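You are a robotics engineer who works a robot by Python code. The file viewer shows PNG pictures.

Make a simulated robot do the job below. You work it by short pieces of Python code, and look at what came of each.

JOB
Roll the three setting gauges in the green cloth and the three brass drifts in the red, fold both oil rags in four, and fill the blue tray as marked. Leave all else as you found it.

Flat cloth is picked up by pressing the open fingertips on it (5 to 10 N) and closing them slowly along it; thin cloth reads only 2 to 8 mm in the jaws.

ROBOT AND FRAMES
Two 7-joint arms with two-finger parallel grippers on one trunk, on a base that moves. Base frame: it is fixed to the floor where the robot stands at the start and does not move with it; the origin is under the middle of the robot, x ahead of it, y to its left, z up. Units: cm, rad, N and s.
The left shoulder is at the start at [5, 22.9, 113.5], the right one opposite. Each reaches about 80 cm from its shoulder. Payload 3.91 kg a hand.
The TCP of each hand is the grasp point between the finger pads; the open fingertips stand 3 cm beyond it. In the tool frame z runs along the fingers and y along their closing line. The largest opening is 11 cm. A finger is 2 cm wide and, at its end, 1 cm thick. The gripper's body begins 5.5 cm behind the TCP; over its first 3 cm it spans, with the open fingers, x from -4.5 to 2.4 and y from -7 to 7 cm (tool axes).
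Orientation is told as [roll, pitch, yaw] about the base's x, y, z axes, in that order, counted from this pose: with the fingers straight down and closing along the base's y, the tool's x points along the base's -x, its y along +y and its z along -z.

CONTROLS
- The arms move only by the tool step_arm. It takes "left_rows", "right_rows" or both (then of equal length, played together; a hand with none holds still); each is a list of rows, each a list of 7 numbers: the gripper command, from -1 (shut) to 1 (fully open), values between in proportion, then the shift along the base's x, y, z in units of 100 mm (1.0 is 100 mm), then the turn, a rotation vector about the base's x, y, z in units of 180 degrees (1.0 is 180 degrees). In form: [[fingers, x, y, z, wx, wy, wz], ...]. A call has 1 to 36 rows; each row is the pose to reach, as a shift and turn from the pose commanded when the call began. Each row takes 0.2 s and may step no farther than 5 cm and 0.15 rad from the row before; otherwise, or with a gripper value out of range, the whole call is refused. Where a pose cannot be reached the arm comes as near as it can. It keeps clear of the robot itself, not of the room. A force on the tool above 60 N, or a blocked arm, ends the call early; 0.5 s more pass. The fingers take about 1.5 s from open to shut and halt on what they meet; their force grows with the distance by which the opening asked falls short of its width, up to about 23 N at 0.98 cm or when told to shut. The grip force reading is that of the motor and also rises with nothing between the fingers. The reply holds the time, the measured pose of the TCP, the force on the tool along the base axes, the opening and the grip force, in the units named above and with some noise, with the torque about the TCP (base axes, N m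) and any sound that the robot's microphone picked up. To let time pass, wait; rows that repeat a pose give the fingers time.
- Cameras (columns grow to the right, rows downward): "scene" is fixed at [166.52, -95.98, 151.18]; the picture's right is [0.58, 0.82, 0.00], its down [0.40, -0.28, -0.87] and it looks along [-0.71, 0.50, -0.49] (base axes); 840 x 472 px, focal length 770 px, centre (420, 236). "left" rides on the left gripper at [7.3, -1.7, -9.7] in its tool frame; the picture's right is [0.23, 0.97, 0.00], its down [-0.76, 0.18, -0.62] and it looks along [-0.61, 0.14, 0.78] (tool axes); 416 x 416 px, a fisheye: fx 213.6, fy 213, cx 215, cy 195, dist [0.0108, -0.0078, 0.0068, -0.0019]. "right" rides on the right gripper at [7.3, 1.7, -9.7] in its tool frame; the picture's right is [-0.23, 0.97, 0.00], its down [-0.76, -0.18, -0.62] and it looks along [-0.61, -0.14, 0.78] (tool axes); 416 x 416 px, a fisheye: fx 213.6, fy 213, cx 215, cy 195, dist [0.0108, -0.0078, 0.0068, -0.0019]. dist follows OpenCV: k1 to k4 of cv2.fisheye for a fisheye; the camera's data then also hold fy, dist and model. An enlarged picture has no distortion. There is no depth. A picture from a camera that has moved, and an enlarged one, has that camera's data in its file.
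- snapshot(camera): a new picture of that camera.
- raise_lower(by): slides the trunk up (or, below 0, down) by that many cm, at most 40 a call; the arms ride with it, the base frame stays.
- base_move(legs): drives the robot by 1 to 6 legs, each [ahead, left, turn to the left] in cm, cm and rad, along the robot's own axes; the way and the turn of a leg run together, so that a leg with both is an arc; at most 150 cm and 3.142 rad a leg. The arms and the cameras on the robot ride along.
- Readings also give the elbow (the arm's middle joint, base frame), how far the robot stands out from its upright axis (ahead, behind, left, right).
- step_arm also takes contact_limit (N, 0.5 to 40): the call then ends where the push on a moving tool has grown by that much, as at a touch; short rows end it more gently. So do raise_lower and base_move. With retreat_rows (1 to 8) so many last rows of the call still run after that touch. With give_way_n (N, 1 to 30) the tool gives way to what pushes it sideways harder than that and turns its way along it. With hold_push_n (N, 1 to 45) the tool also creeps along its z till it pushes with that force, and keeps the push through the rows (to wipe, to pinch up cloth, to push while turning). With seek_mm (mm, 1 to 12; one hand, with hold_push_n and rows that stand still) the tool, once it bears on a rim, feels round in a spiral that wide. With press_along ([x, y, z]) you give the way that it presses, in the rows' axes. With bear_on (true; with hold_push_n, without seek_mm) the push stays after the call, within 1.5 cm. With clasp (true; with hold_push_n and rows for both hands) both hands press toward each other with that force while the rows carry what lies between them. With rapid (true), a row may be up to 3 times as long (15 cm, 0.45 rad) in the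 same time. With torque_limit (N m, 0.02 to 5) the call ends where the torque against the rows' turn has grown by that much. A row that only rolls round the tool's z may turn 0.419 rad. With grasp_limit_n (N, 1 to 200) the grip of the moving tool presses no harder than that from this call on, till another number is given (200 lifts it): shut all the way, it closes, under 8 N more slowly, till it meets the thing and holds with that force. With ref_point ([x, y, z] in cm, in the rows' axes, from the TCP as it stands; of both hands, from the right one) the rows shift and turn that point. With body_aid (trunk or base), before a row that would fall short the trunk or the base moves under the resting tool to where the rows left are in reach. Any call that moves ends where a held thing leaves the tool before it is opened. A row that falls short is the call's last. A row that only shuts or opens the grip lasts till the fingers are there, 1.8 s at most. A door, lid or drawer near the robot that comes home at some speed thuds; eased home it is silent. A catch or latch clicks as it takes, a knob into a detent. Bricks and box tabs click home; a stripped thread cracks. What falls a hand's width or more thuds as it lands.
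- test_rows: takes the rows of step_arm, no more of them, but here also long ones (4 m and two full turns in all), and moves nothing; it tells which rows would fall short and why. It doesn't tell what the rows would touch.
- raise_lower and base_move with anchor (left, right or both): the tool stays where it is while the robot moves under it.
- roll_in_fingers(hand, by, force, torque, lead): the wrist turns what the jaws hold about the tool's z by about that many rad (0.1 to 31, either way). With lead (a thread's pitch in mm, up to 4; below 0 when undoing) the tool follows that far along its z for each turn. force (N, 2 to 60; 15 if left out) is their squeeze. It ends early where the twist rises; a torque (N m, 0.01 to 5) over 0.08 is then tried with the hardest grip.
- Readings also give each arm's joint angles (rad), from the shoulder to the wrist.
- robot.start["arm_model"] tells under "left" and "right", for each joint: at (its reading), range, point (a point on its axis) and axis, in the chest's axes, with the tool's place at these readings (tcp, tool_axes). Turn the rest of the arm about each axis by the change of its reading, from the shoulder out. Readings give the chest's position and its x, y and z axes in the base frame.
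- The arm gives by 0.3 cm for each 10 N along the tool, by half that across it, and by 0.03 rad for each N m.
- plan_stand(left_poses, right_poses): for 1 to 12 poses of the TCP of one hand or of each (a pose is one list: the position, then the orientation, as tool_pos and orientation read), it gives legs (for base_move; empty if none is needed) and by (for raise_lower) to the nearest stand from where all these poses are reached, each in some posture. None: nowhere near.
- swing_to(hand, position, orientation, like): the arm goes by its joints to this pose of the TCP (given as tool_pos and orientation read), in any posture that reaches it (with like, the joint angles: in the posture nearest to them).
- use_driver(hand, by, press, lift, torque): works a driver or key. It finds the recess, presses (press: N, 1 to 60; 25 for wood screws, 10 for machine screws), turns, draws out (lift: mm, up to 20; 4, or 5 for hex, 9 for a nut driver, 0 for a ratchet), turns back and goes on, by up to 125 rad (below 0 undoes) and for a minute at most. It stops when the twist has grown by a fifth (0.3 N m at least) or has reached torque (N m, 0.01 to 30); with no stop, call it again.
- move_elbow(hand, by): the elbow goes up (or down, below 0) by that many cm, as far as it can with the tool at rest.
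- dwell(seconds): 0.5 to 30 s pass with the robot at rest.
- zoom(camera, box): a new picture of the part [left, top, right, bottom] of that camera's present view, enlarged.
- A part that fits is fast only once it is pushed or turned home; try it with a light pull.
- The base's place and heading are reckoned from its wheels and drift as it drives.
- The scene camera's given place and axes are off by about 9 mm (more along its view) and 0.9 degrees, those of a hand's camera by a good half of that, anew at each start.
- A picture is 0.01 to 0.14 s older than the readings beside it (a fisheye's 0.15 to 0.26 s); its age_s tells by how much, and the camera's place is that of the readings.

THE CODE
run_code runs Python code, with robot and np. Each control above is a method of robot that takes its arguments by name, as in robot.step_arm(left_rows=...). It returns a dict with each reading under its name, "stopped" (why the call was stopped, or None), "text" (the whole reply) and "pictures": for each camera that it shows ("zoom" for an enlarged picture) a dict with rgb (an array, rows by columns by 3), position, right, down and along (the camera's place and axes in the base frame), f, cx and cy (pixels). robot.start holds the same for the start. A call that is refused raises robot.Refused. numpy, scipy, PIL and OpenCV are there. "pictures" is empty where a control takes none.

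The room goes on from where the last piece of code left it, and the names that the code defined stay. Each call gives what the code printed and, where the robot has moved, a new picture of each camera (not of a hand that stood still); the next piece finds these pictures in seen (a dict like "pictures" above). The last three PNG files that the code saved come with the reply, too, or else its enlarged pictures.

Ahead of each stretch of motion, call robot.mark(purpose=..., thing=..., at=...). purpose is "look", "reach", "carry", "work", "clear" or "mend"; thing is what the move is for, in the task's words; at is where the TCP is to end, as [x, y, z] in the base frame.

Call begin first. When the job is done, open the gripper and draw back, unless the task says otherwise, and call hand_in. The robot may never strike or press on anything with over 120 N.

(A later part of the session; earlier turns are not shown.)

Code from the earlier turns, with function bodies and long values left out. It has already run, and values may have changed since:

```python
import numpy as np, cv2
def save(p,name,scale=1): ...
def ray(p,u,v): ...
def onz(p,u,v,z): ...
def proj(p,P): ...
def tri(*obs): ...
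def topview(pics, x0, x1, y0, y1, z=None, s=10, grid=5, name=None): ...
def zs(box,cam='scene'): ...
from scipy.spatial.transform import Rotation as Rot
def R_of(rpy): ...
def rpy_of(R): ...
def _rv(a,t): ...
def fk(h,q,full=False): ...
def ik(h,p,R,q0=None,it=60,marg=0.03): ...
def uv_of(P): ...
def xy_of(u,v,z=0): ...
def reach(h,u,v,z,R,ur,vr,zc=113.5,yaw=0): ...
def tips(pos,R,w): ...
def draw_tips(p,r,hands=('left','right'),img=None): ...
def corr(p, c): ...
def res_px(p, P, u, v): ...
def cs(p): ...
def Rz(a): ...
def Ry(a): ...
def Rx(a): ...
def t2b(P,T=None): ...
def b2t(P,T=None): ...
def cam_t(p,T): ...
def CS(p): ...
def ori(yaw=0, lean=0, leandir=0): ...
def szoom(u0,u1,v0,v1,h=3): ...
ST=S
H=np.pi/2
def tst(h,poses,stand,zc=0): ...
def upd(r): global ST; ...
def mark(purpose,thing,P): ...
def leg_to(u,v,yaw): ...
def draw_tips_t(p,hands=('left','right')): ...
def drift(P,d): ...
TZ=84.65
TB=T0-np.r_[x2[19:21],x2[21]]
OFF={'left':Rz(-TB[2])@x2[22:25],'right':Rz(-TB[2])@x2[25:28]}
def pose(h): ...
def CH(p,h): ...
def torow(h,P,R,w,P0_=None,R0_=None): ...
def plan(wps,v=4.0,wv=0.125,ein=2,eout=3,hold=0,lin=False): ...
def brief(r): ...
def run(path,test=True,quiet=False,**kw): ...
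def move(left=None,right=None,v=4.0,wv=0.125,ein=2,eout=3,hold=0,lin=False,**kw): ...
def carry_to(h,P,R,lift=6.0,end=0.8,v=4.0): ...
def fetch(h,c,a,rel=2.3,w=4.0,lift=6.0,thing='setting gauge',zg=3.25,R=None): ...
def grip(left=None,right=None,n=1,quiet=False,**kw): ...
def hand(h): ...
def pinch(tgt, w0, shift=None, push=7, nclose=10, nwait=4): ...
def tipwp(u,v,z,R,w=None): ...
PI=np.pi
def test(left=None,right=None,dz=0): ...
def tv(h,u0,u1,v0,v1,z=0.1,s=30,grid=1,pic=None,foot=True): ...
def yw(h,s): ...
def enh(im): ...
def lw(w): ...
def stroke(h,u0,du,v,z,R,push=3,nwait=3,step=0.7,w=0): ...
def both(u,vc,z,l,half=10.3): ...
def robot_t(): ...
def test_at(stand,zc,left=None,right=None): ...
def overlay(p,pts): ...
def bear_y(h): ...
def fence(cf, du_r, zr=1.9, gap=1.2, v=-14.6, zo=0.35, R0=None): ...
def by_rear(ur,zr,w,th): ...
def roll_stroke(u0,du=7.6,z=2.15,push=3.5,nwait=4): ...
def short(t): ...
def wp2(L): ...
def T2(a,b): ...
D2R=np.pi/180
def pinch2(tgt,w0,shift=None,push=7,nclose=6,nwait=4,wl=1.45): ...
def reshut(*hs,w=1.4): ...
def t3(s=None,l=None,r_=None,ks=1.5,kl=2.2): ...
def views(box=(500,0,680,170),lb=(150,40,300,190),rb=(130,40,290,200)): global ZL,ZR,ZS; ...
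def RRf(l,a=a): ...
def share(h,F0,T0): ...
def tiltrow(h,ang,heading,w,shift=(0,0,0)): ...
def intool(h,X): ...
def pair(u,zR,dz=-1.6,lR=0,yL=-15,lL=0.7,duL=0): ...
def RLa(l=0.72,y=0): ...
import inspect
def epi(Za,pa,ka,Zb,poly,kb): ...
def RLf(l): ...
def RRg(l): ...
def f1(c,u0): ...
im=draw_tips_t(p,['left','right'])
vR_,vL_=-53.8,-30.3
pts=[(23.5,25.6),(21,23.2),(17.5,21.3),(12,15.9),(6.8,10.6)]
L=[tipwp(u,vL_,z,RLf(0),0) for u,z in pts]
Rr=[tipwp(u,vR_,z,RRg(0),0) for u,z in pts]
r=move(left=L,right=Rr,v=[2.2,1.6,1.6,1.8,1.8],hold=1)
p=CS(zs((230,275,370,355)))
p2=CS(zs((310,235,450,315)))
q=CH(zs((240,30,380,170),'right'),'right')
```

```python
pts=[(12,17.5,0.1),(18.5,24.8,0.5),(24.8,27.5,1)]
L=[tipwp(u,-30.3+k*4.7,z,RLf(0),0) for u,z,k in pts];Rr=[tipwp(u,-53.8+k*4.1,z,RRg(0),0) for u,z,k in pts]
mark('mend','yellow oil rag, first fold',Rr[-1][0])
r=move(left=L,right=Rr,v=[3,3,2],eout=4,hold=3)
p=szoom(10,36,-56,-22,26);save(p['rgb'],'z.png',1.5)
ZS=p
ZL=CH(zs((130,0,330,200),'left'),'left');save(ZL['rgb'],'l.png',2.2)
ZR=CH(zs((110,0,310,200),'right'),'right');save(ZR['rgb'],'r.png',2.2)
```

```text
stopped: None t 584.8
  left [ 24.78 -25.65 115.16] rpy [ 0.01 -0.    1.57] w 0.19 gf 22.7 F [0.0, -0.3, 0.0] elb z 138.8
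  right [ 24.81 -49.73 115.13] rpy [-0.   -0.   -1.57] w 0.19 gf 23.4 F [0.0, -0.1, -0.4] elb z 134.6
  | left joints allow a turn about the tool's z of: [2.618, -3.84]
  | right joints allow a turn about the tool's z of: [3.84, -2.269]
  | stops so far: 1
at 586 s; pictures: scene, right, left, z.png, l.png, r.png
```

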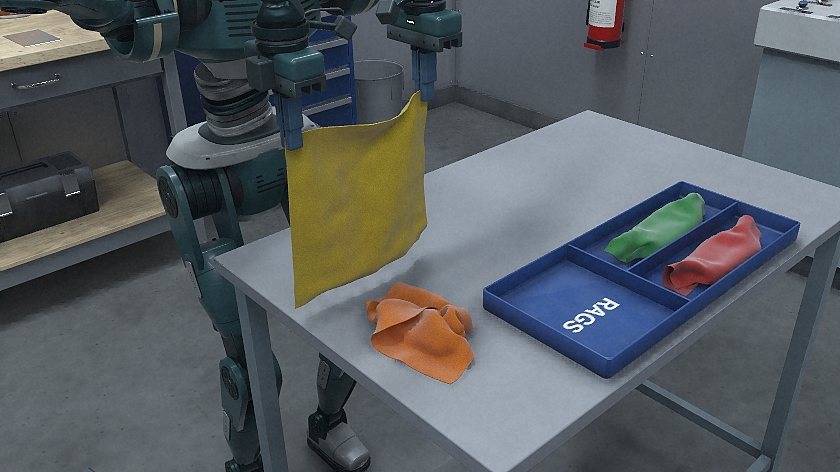

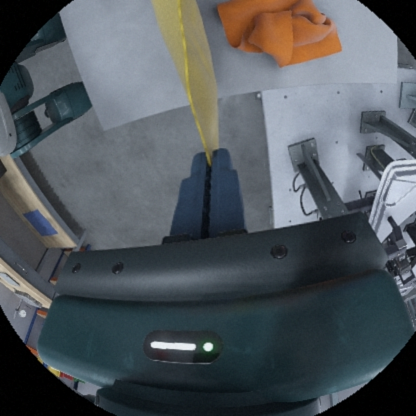

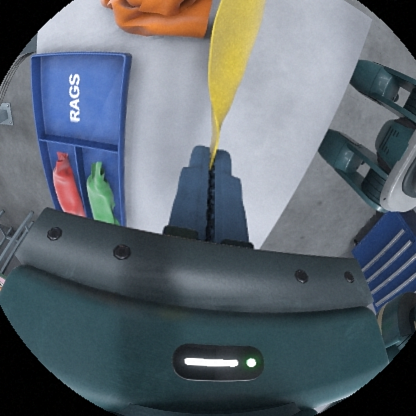

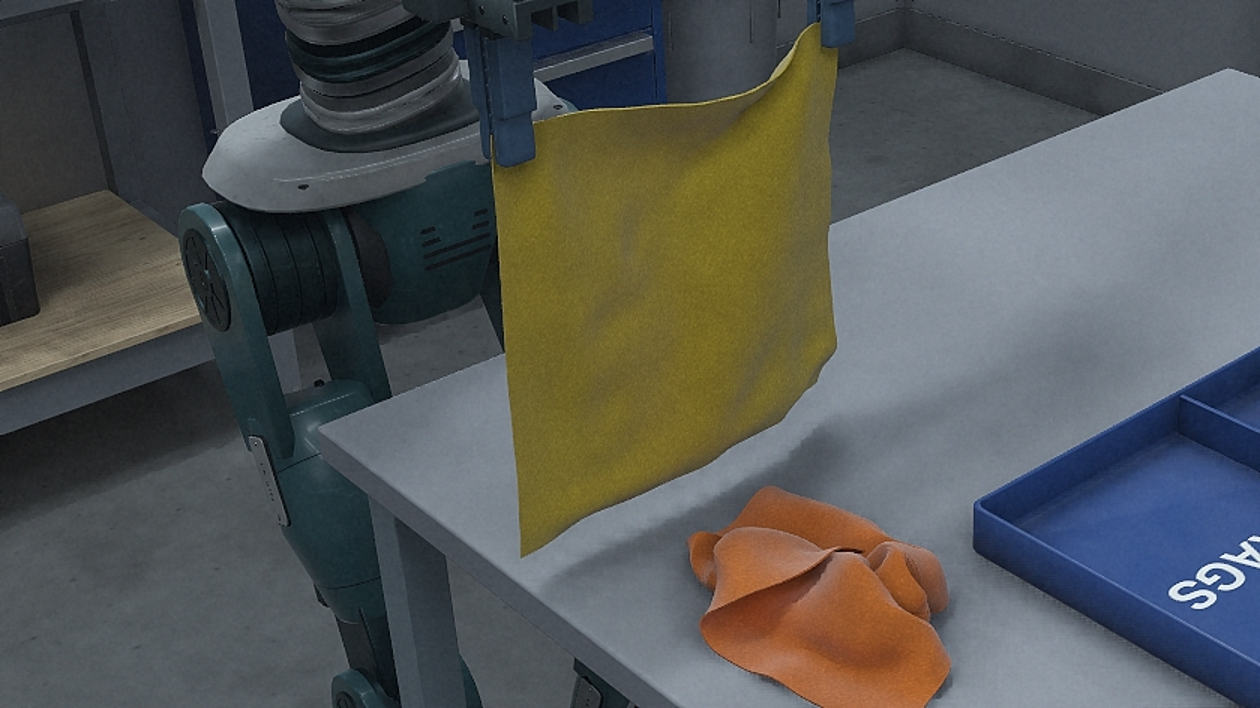

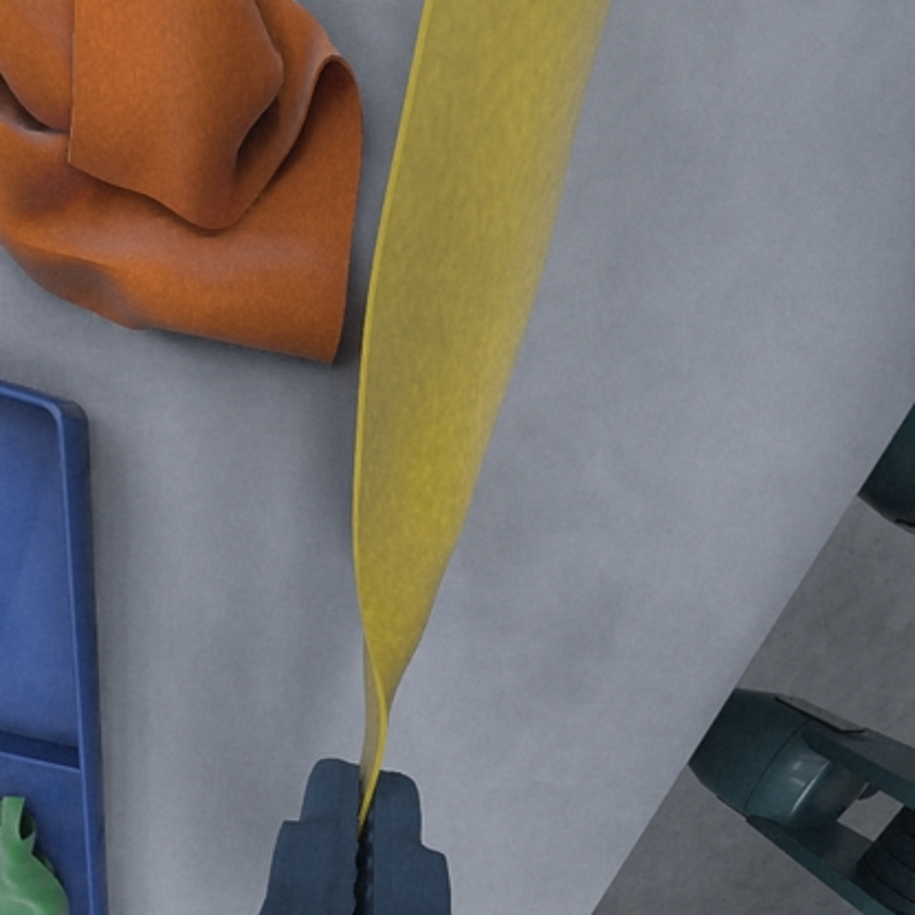

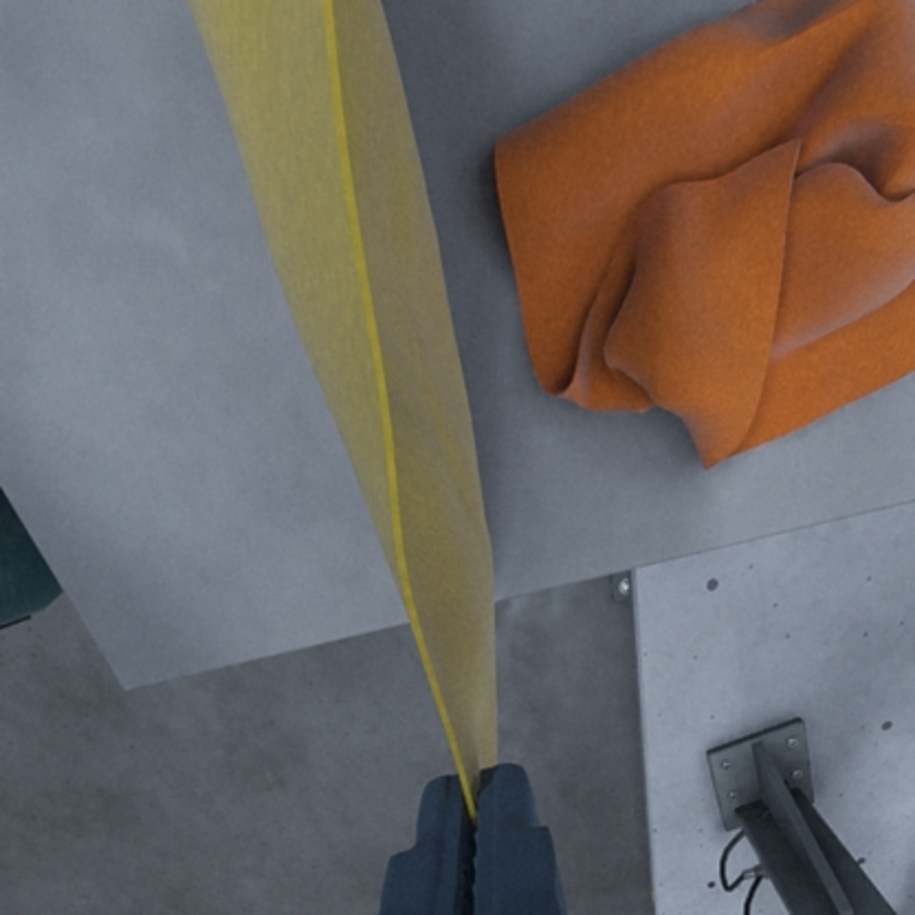

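```python
p=CS(zs((280,200,460,320)));im=np.ascontiguousarray(p['rgb']).astype(np.uint8).copy()
im=cv2.resize(im,None,fx=1.5,fy=1.5,interpolation=cv2.INTER_CUBIC)
for u,col in ((25,(255,0,255)),(22,(0,255,255))):
    Q=np.array([[u,-50.7,TZ+29],[u,-50.7,TZ+3],[u,-24.7,TZ+3],[u,-24.7,TZ+29]])
    cv2.polylines(im,[np.round(proj(p,Q)*1.5).astype(np.int32)],False,col,1,cv2.LINE_AA)
save(im,'z.png',1)
```

```text
at 586 s; pictures: z.png
```

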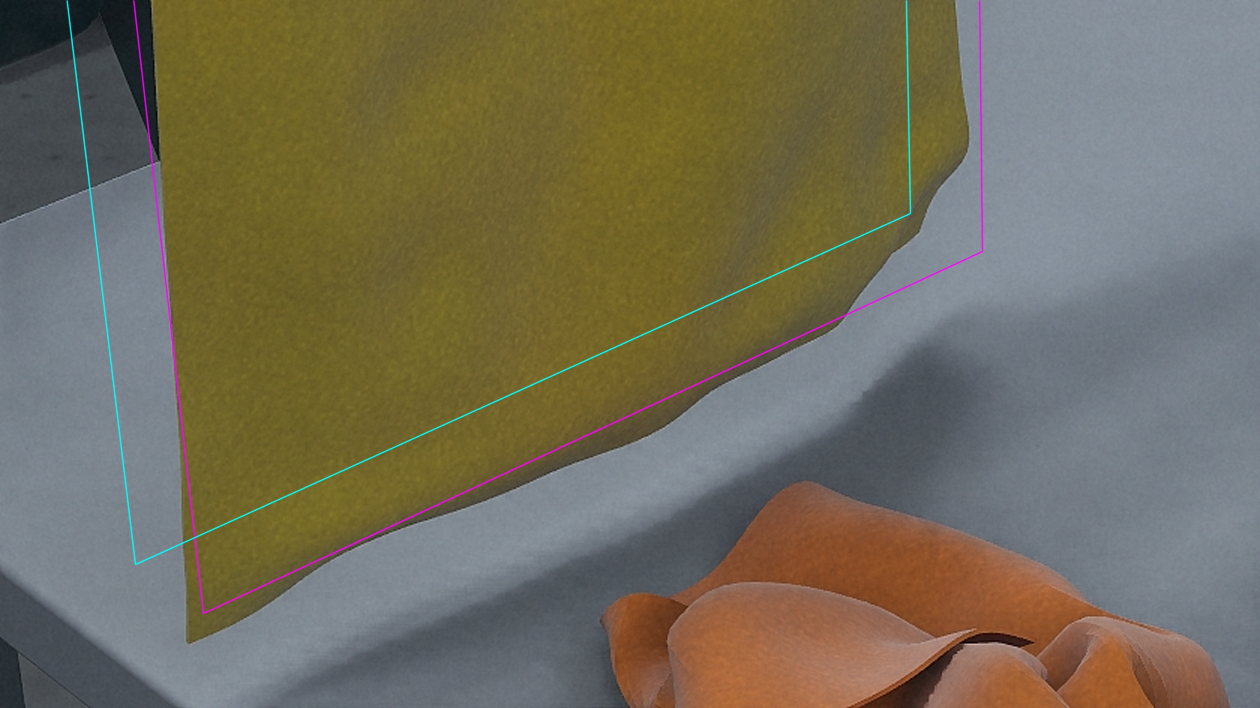

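```python
def pr(u,z,dv=0,l=0,vL=-25.6,vR=-49.7): return tipwp(u,vL+dv,z,RLf(l),0),tipwp(u,vR+dv,z,RRg(l),0)
for u0 in (6,8,10):
    W=[pr(u0,27.3,0,-0.0),pr(u0+3,24.6),pr(u0+6.5,22.2,-0.8),pr(u0+12,17,-3),pr(u0+17.5,10.6,-3),pr(u0+14,8,-3,-0.25),pr(u0+9,4,-3,-0.5),pr(u0+5.5,1.7,-3,-0.6)]
    print(u0,short(test([w[0] for w in W],[w[1] for w in W])))
```

```text
6 right hand would fall short: row 24, 25 (row 24: joint 5 at its end (1 is at the shoulder); short by 1.4 cm and 0.035 rad; another posture of the arm reaches the last pose; with body_aid the robot looks for a place from which the rows are in reach)
8 right hand would fall short: row 21, 22 (row 21: joint 5 at its end (1 is at the shoulder); short by 0.7 cm and 0.017 rad; another posture of the arm reaches the last pose; with body_aid the robot looks for a place from which the rows are in reach)
10 OK
at 586 s; pictures: scene
```

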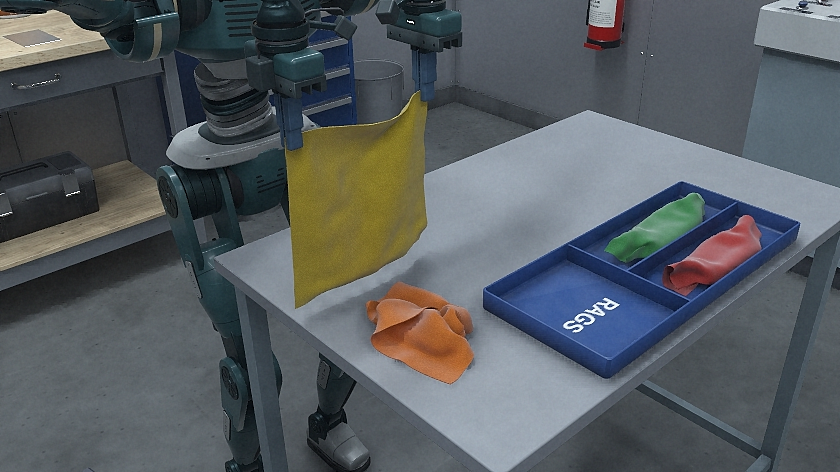

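```python
u0=8.8
a,b=pr(u0,27.5)
mark('work','yellow oil rag, first fold',pr(u0+17,10.8,-3)[1][0])
r=move(left=[a],right=[b],v=2.5,eout=4,hold=2,quiet=True)
W=[pr(u0+2.6,24.9),pr(u0+6.0,22.5,-0.7),pr(u0+11.5,17.2,-3),pr(u0+17,10.8,-3)]
r=move(left=[w[0] for w in W],right=[w[1] for w in W],v=[1.6,1.6,1.8,1.8],hold=1)
p=szoom(0,32,-58,-24,12);save(p['rgb'],'z.png',1.5)
save(tv('right',2,34,-60,-34,z=0.2,s=28,grid=1),'r.png',1)
save(tv('left',2,34,-48,-22,z=0.2,s=28,grid=1),'l.png',1)
```

```text
stopped: None t 593.6
  left [ 25.79 -28.59  98.44] rpy [-0.    0.01  1.57] w 0.19 gf 22.9 F [0.1, 0.4, 0.1] elb z 130.31
  right [ 25.7  -52.68  98.45] rpy [ 0.   -0.   -1.57] w 0.19 gf 23.1 F [0.1, 0.2, -0.3] elb z 127.8
  | left joints allow a turn about the tool's z of: [2.618, -3.665]
  | right joints allow a turn about the tool's z of: [3.84, -2.269]
  | stops so far: 1
at 594 s; pictures: scene, right, left, z.png, r.png, l.png
```

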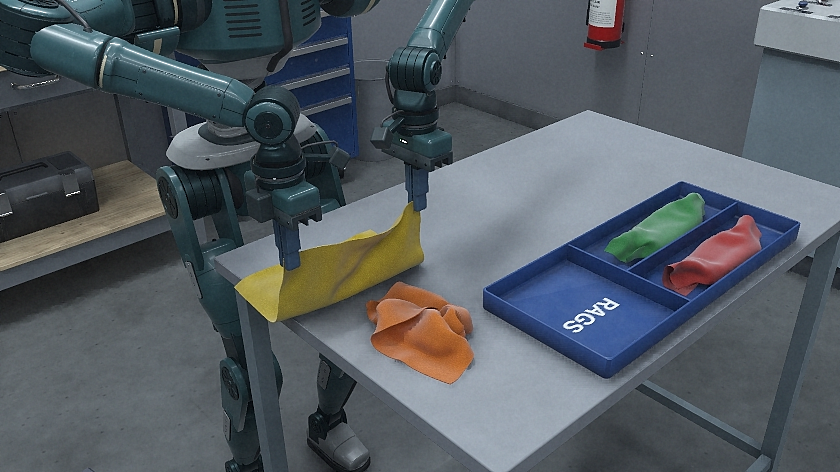

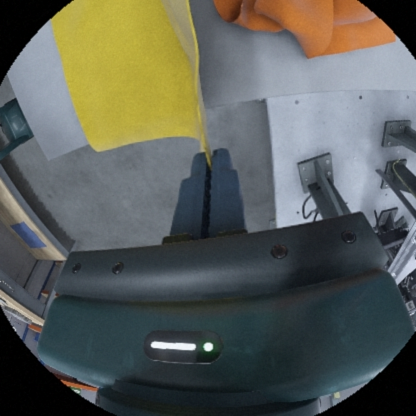

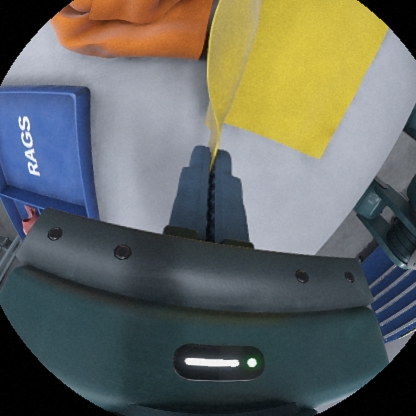

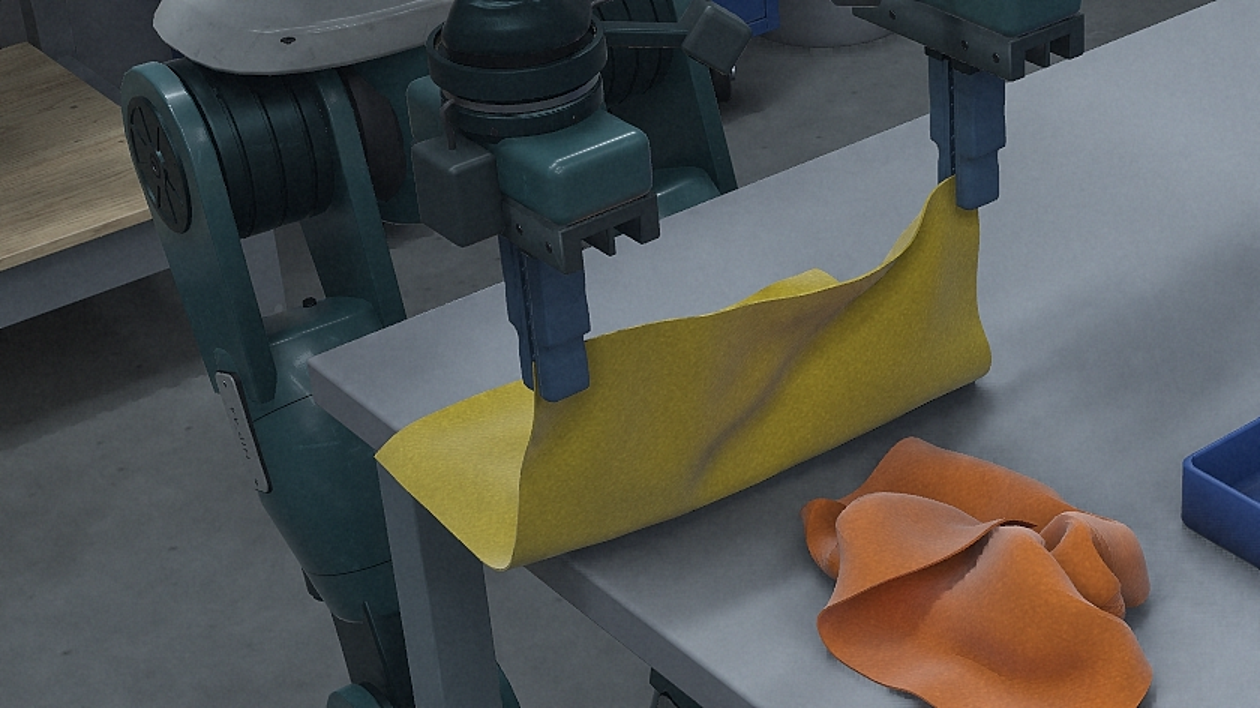

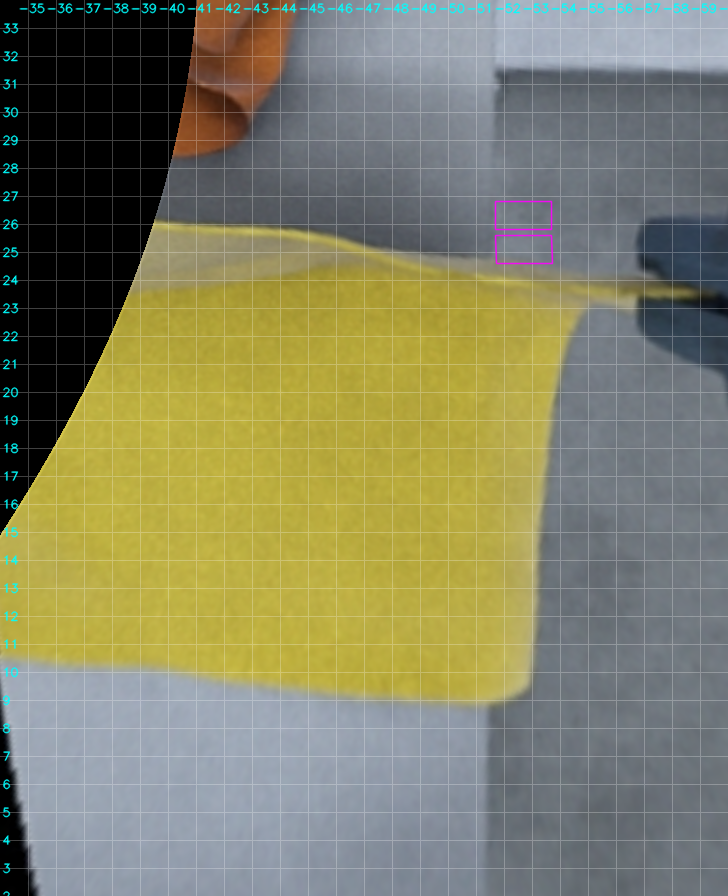

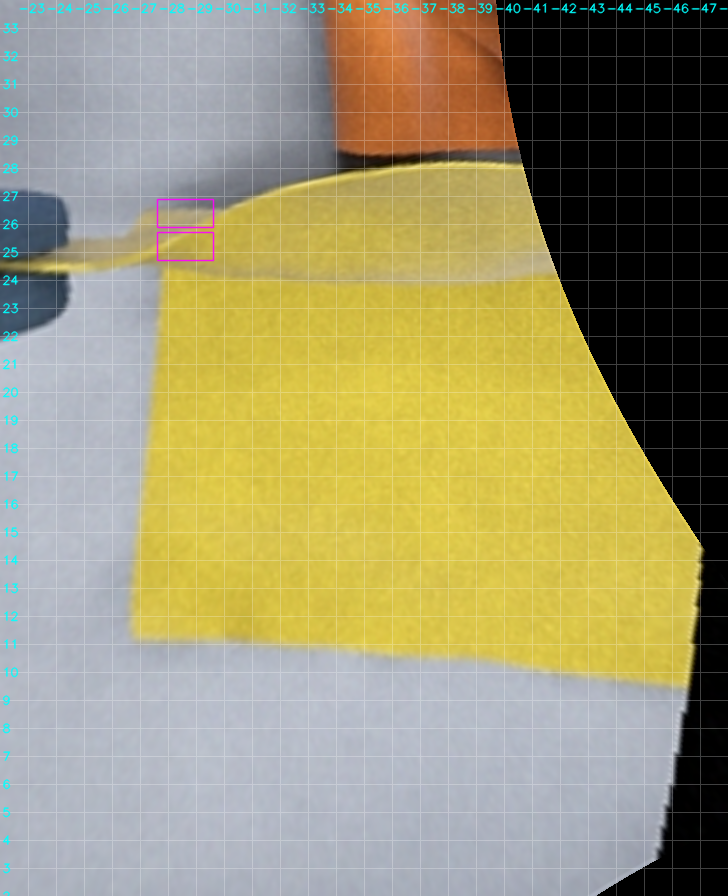

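```python
cR,cL=9.2,11.2
prof=[(11.8,9.0,-0.22),(9.0,6.6,-0.38),(5.7,3.4,-0.52),(3.5,1.7,-0.6)]
ya=-0.078
L=[tipwp(cL+d,-28.6+k*0.6,z,ori(H+ya*k,l,ya*k),0) for (d,z,l),k in zip(prof,(0.3,0.6,0.85,1))]
Rr=[tipwp(cR+d,-52.7+k*0.2,z,ori(-H+ya*k,l,ya*k),0) for (d,z,l),k in zip(prof,(0.3,0.6,0.85,1))]
print(short(test(L,Rr)))
```

```text
right hand would fall short: row 7, 8 (row 7: joint 5 at its end (1 is at the shoulder); short by 0.5 cm and 0.017 rad; another posture of the arm reaches the last pose; with body_aid the robot looks for a place from which the rows are in reach)
at 594 s; pictures: scene
```

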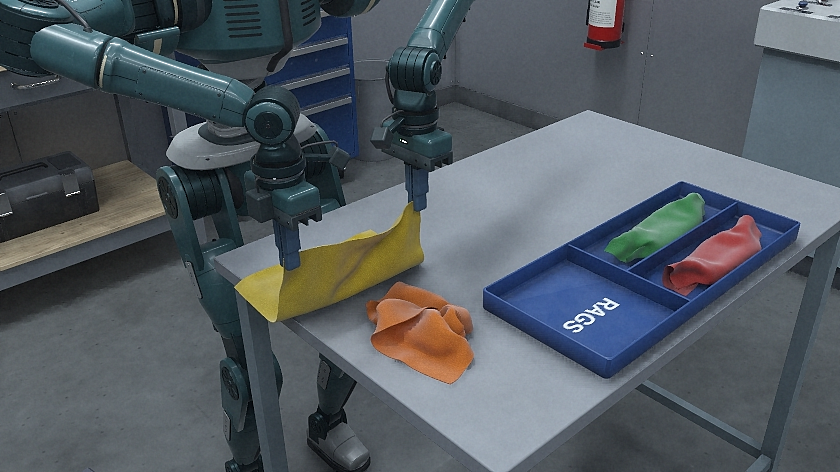

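```python
print(ST['right_joint angles'],ST['right_elbow'],b2t(ST['right_elbow']))
def RRx(l,side,ya): return Rot.from_rotvec([side,0,0]).as_matrix()@ori(-H+ya,l,ya)
for sc,side in ((1,0),(0.85,0),(1,0.15),(1,-0.15),(0.9,0.2)):
    Rr=[tipwp(cR+d,-52.7+k*0.2,z,RRx(l*sc,side*k,ya*k),0) for (d,z,l),k in zip(prof,(0.3,0.6,0.85,1))]
    print(sc,side,short(test(L,Rr)))
```

```text
[1.773, 0.792, -2.047, 1.672, -1.463, 1.23, -0.747] [62.9, -79.3, 127.8] [  5.82 -72.51 127.8 ]
1 0 right hand would fall short: row 7, 8 (row 7: joint 5 at its end (1 is at the shoulder); short by 0.5 cm and 0.017 rad; another posture of the arm reaches the last pose; with body_aid the robot looks for a place from which the rows are in reach)
0.85 0 OK
1 0.15 OK
1 -0.15 OK
0.9 0.2 OK
at 594 s; pictures: scene
```

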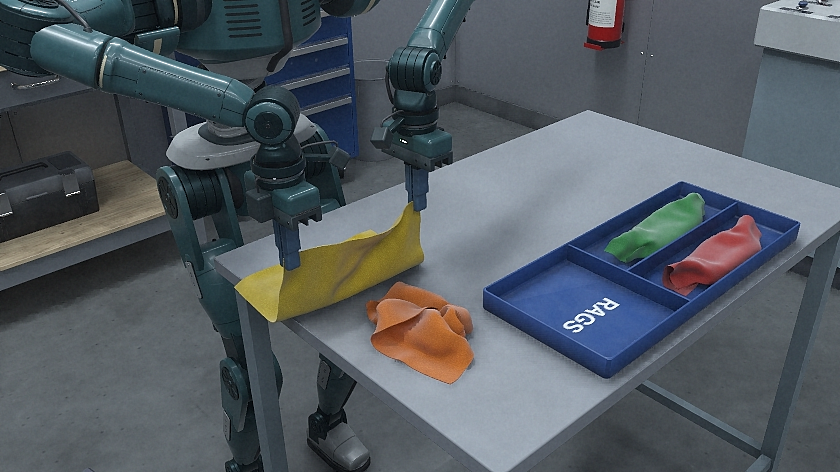

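```python
Rr=[tipwp(cR+d,-52.6+k*0.2,z,RRx(l,0.12*k,ya*k),0) for (d,z,l),k in zip(prof,(0.3,0.6,0.85,1))]
mark('work','yellow oil rag, first fold',Rr[-1][0])
r=move(left=L,right=Rr,v=1.7,wv=0.09,hold=1)
p=szoom(2,30,-58,-24,6);save(p['rgb'],'z.png',1.5)
save(tv('right',2,30,-60,-34,z=0.2,s=30,grid=1),'r.png',1)
save(tv('left',2,30,-48,-22,z=0.2,s=30,grid=1),'l.png',1)
```

```text
NOT RUN: right hand would fall short: row 12, 13, 14 (row 12: joint 5 at its end (1 is at the shoulder); short by 0.8 cm and 0.017 rad; another posture of the arm reaches the last pose; with body_aid the robot looks for a place from which the rows are in reach)
Traceback (most recent call last):
  File "code209", line 3, in <module>
    r=move(left=L,right=Rr,v=1.7,wv=0.09,hold=1)
  File "code17", line 54, in move
    return run(plan({h:w for h,w in (('left',left),('right',right)) if w is not None},v,wv,ein,eout,hold,lin),**kw)
  File "code17", line 44, in run
    if 'every row is in reach' not in t: print('NOT RUN:',t); raise RuntimeError('reach')
                                                              ^^^^^^^^^^^^^^^^^^^^^^^^^^^
RuntimeError: reach
at 594 s; pictures: scene
```

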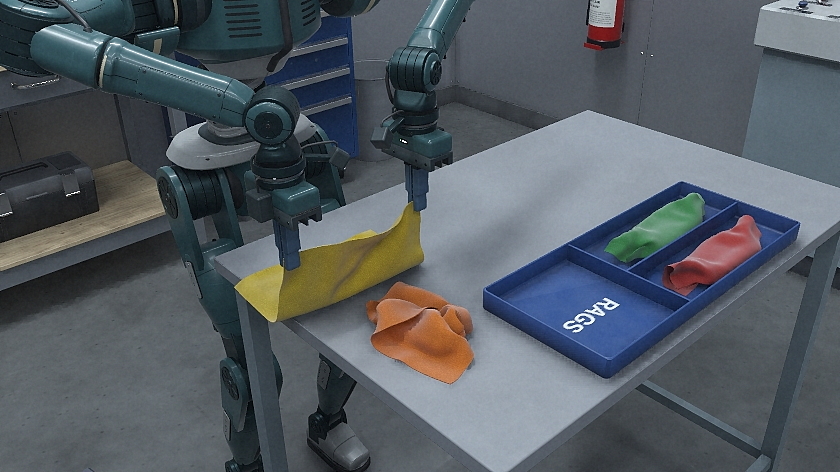

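```python
def testp(left=None,right=None,**kw):
    path=plan({h:w for h,w in (('left',left),('right',right)) if w is not None},**kw)
    n=len(next(iter(path.values())));idx=np.unique(np.linspace(0,n-1,min(n,36)).round().astype(int))
    return short(robot.test_rows(**{h+'_rows':[torow(h,*path[h][j]) for j in idx] for h in path})['text'])[:120]
for sc,side in ((0.9,0),(0.85,0),(0.75,0),(0.9,0.2),(1,-0.15),(0.9,-0.1),(1,0.3)):
    Rr=[tipwp(cR+d,-52.6+k*0.2,z,RRx(l*sc,side*k,ya*k),0) for (d,z,l),k in zip(prof,(0.3,0.6,0.85,1))]
    print(sc,side,testp(L,Rr,v=1.7,wv=0.09,hold=1))
```

```text
0.9 0 OK
0.85 0 OK
0.75 0 OK
0.9 0.2 OK
1 -0.15 OK
0.9 -0.1 OK
1 0.3 OK
at 594 s; pictures: scene
```

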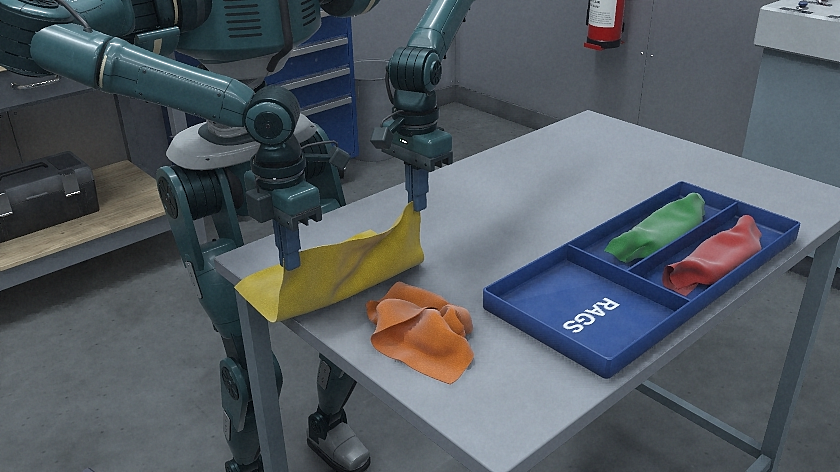

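```python
Rr=[tipwp(cR+d,-52.6+k*0.2,z,RRx(l*0.9,0,ya*k),0) for (d,z,l),k in zip(prof,(0.3,0.6,0.85,1))]
mark('work','yellow oil rag, first fold',Rr[-1][0])
r=move(left=L,right=Rr,v=1.7,wv=0.09,hold=1)
p=szoom(2,30,-58,-24,6);save(p['rgb'],'z.png',1.5)
save(tv('right',2,30,-60,-34,z=0.2,s=30,grid=1),'r.png',1)
save(tv('left',2,30,-48,-22,z=0.2,s=30,grid=1),'l.png',1)
```

```text
stopped: None t 596.9
  left [ 12.93 -27.85  88.83] rpy [-0.6  0.   1.5] w 0.19 gf 23.2 F [0.2, -0.7, 0.4] elb z 125.21
  right [ 11.2  -52.34  88.97] rpy [ 0.53  0.   -1.64] w 0.19 gf 22.8 F [0.4, 0.0, -0.2] elb z 119.61
  | left joints allow a turn about the tool's z of: [4.189, -2.793]
  | right joints allow a turn about the tool's z of: [3.316, -3.491]
  | stops so far: 1
at 597 s; pictures: scene, right, left, z.png, r.png, l.png
```

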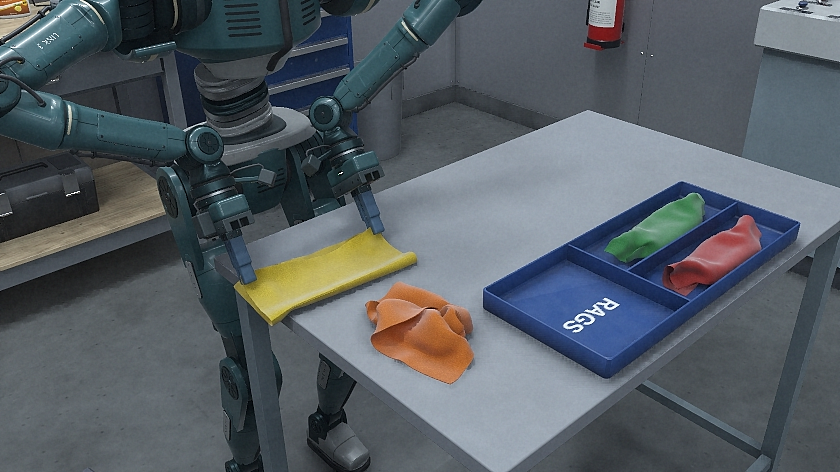

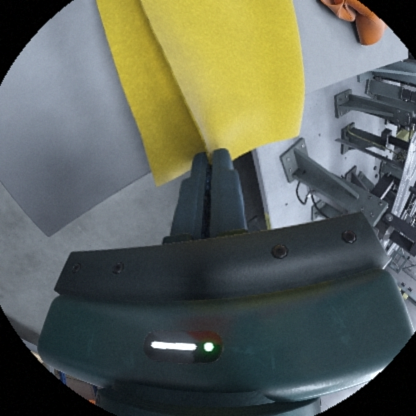

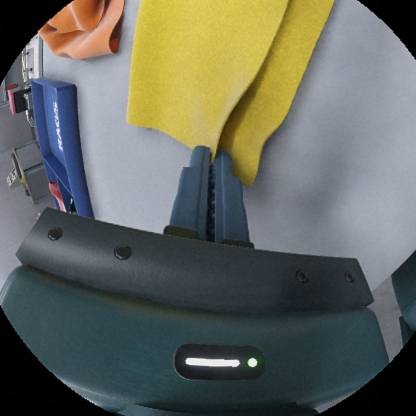

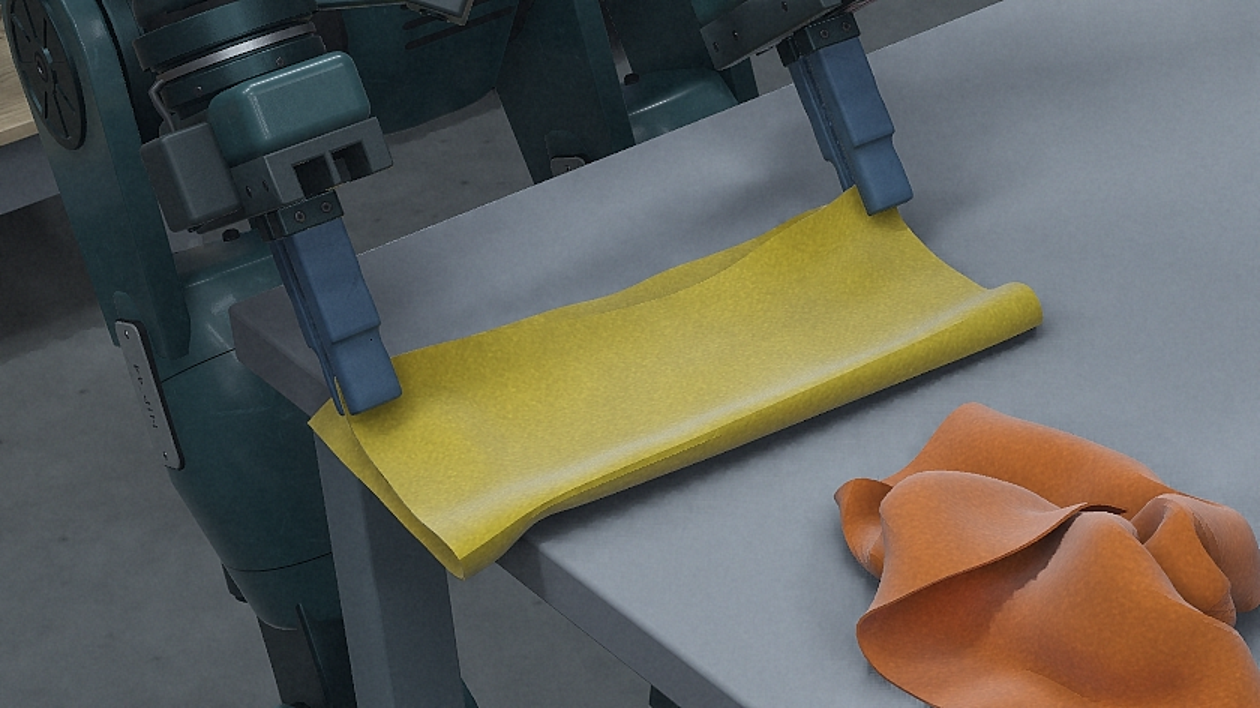

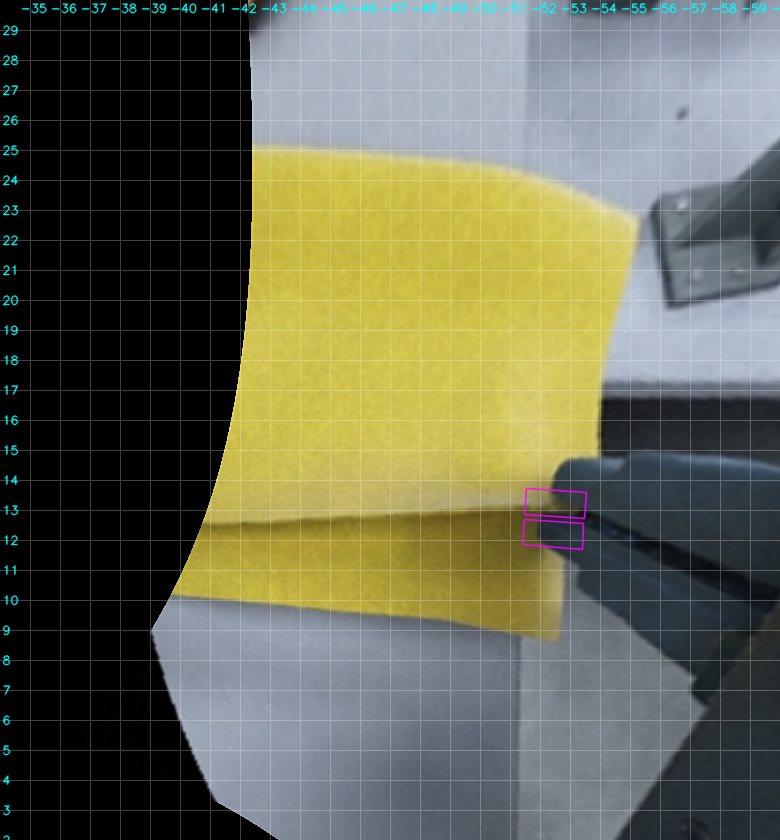

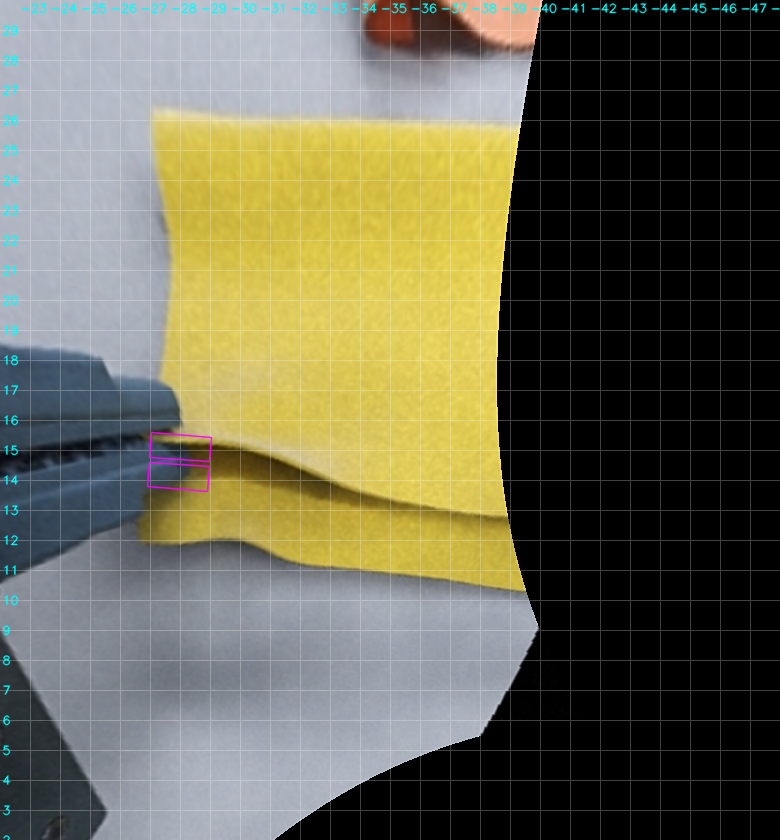

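```python
L=[tipwp(14.0,-27.9,2.9,ori(H+ya,-0.6,ya),0),tipwp(13.3,-27.8,1.6,ori(H+ya,-0.6,ya),0)]
for l,side in ((-0.52,0),(-0.52,-0.15),(-0.46,0),(-0.52,0.3),(-0.4,0)):
    Rr=[tipwp(11.4,-52.3,2.9,RRx(l,side/2,ya),0),tipwp(10.7,-52.3,1.6,RRx(l,side,ya),0)]
    t=testp(L,Rr,v=1.0,wv=0.09,hold=1);print(l,side,t)
    if t=='OK': break
mark('work','yellow oil rag, first fold',Rr[-1][0])
r=move(left=L,right=Rr,v=1.0,wv=0.09,hold=1)
p=szoom(2,30,-58,-24,6);save(p['rgb'],'z.png',1.5)
save(tv('right',2,30,-60,-34,z=0.2,s=30,grid=1),'r.png',1)
save(tv('left',2,30,-48,-22,z=0.2,s=30,grid=1),'l.png',1)
```

```text
-0.52 0 OK
stopped: None t 598.9
  left [ 11.69 -27.71  88.78] rpy [-0.6  0.   1.5] w 0.19 gf 22.7 F [0.2, 0.0, 0.8] elb z 124.71
  right [  9.38 -52.2   88.99] rpy [ 0.51  0.   -1.65] w 0.19 gf 23.0 F [-0.3, 0.5, -0.4] elb z 118.31
  | left joints allow a turn about the tool's z of: [4.189, -2.793]
  | right joints allow a turn about the tool's z of: [0.0, 0.0]
  | stops so far: 1
at 599 s; pictures: scene, right, left, z.png, r.png, l.png
```

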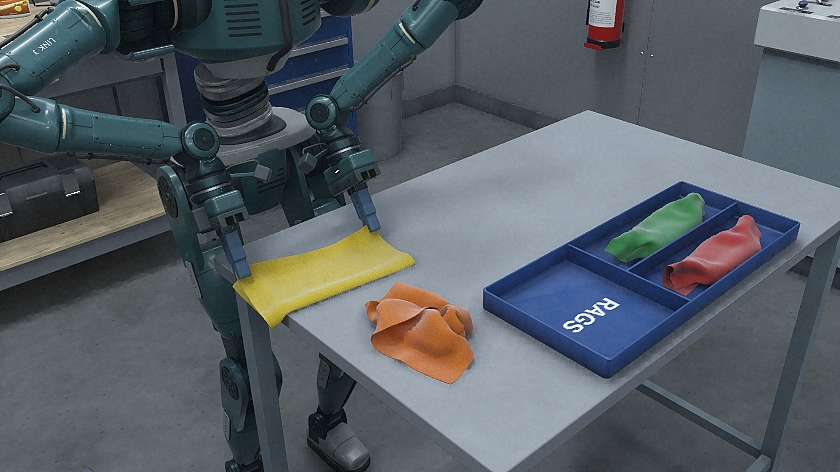

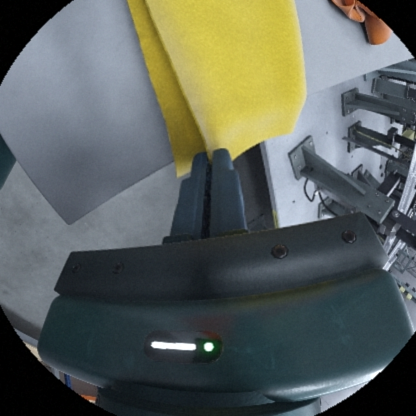

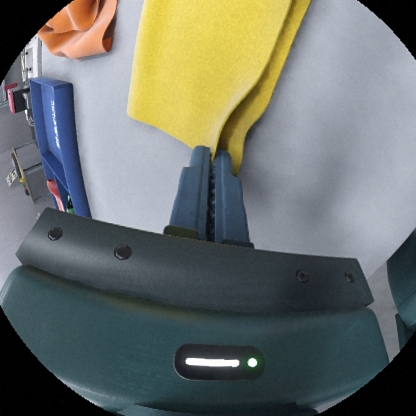

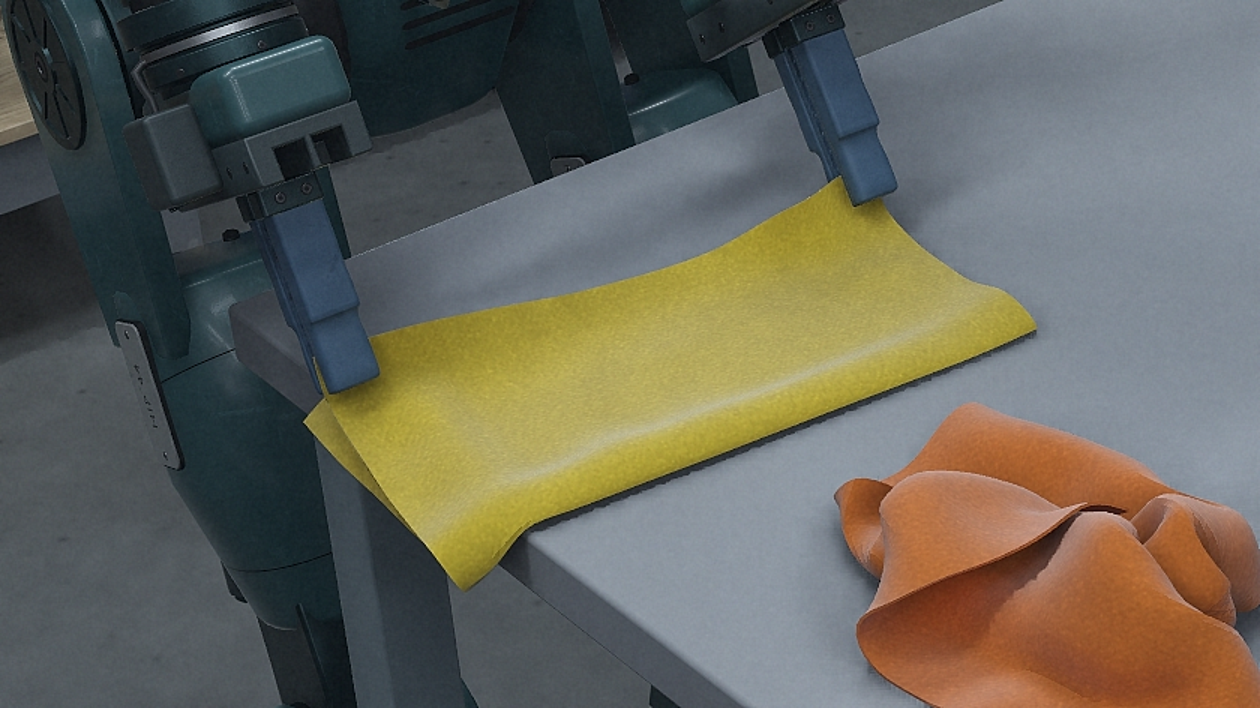

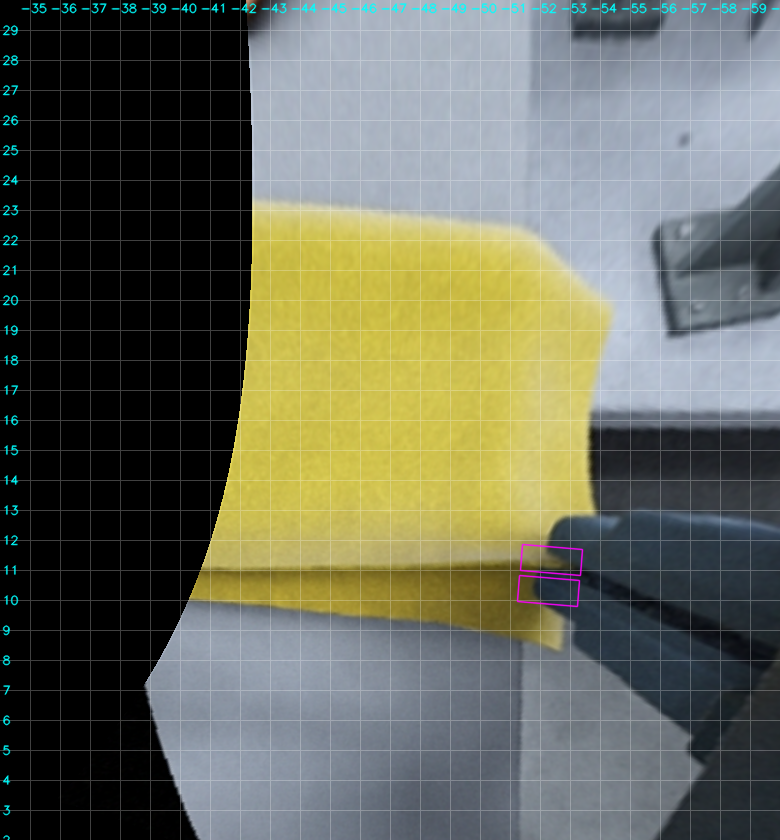

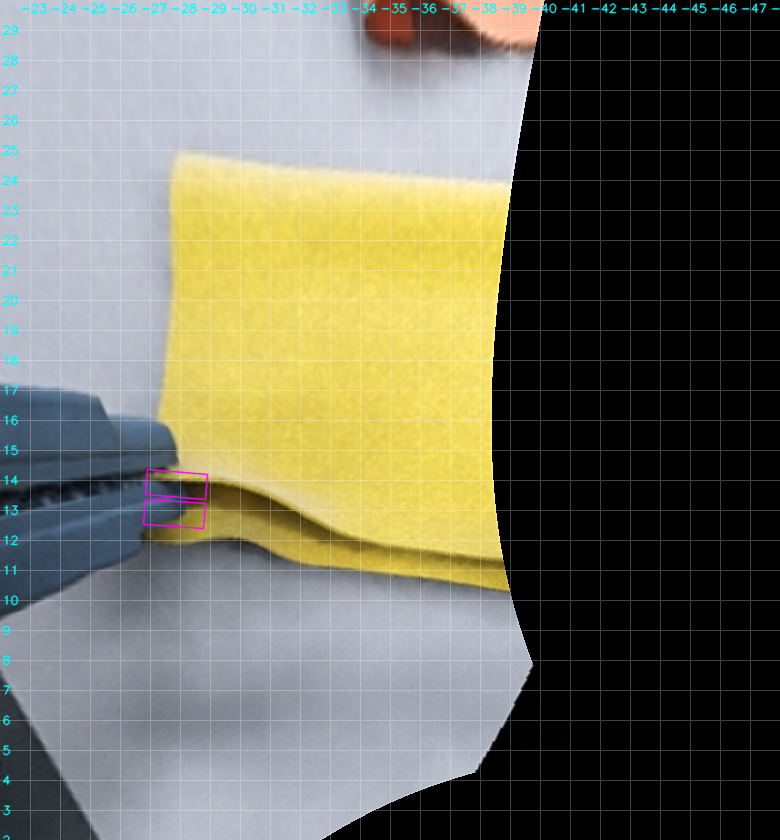

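```python
RLc=pose('left')[1];RRc=pose('right')[1]
Rs=ori(-PI+ya,H,-H+ya)
L=[tipwp(13.2,-24.3,2.1,RLc,1.5),tipwp(15,-21,7,ori(H,-0.3,0),1.5),tipwp(18,-18,14,ori(H,0.25,H),1.5)]
Rr=[tipwp(10.9,-55.8,2.0,RRx(-0.48,0.1,ya),1.5),tipwp(13.5,-59,2.5,ori(-135*D2R,0.75,-115*D2R),3),tipwp(15.2,-58,-0.3,Rs,4.0)]
print(testp(L,Rr,v=[1.5,3,3]))
```

```text
OK
at 599 s; pictures: scene
```

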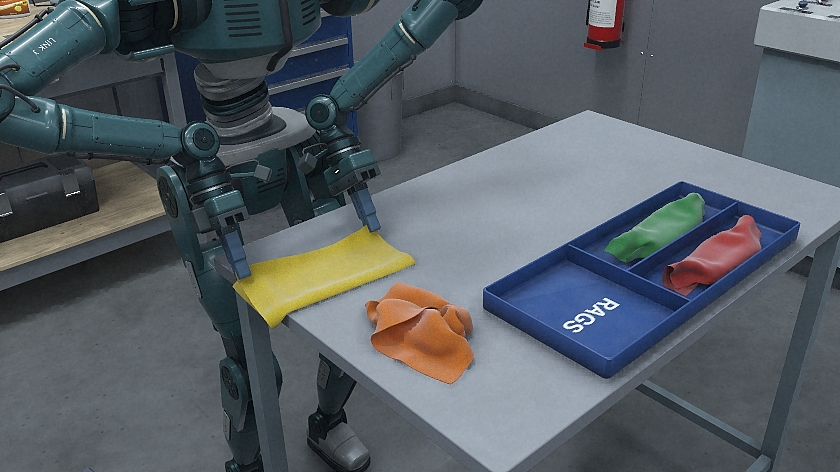

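```python
mark('clear','yellow oil rag',Rr[0][0])
r=grip(left=1.5,right=1.5,n=1,quiet=True)
mark('reach','yellow oil rag, overhanging end',Rr[-1][0])
r=move(left=L,right=Rr,v=[1.5,3,3],hold=1)
p=szoom(2,30,-60,-24,6);save(p['rgb'],'z.png',1.5);ZS=p
ZR=CH(zs((110,60,310,260),'right'),'right');save(ZR['rgb'],'r.png',2.2)
save(tv('left',2,30,-58,-24,z=0.3,s=28,grid=1),'l.png',1)
```

```text
stopped: None t 605.1
  left [ 17.97 -17.27 101.57] rpy [-0.01  0.25  1.57] w 1.49 gf 0.0 F [0.0, 0.0, 0.1] elb z 131.31
  right [ 14.87 -61.01  84.23] rpy [-1.56 -0.    3.06] w 4.13 gf 0.0 F [0.5, 0.1, -0.1] elb z 108.5
  | left joints allow a turn about the tool's z of: [2.618, -3.491]
  | right joints allow a turn about the tool's z of: [4.014, -2.269]
  | stops so far: 1
at 605 s; pictures: scene, right, left, z.png, r.png, l.png
```

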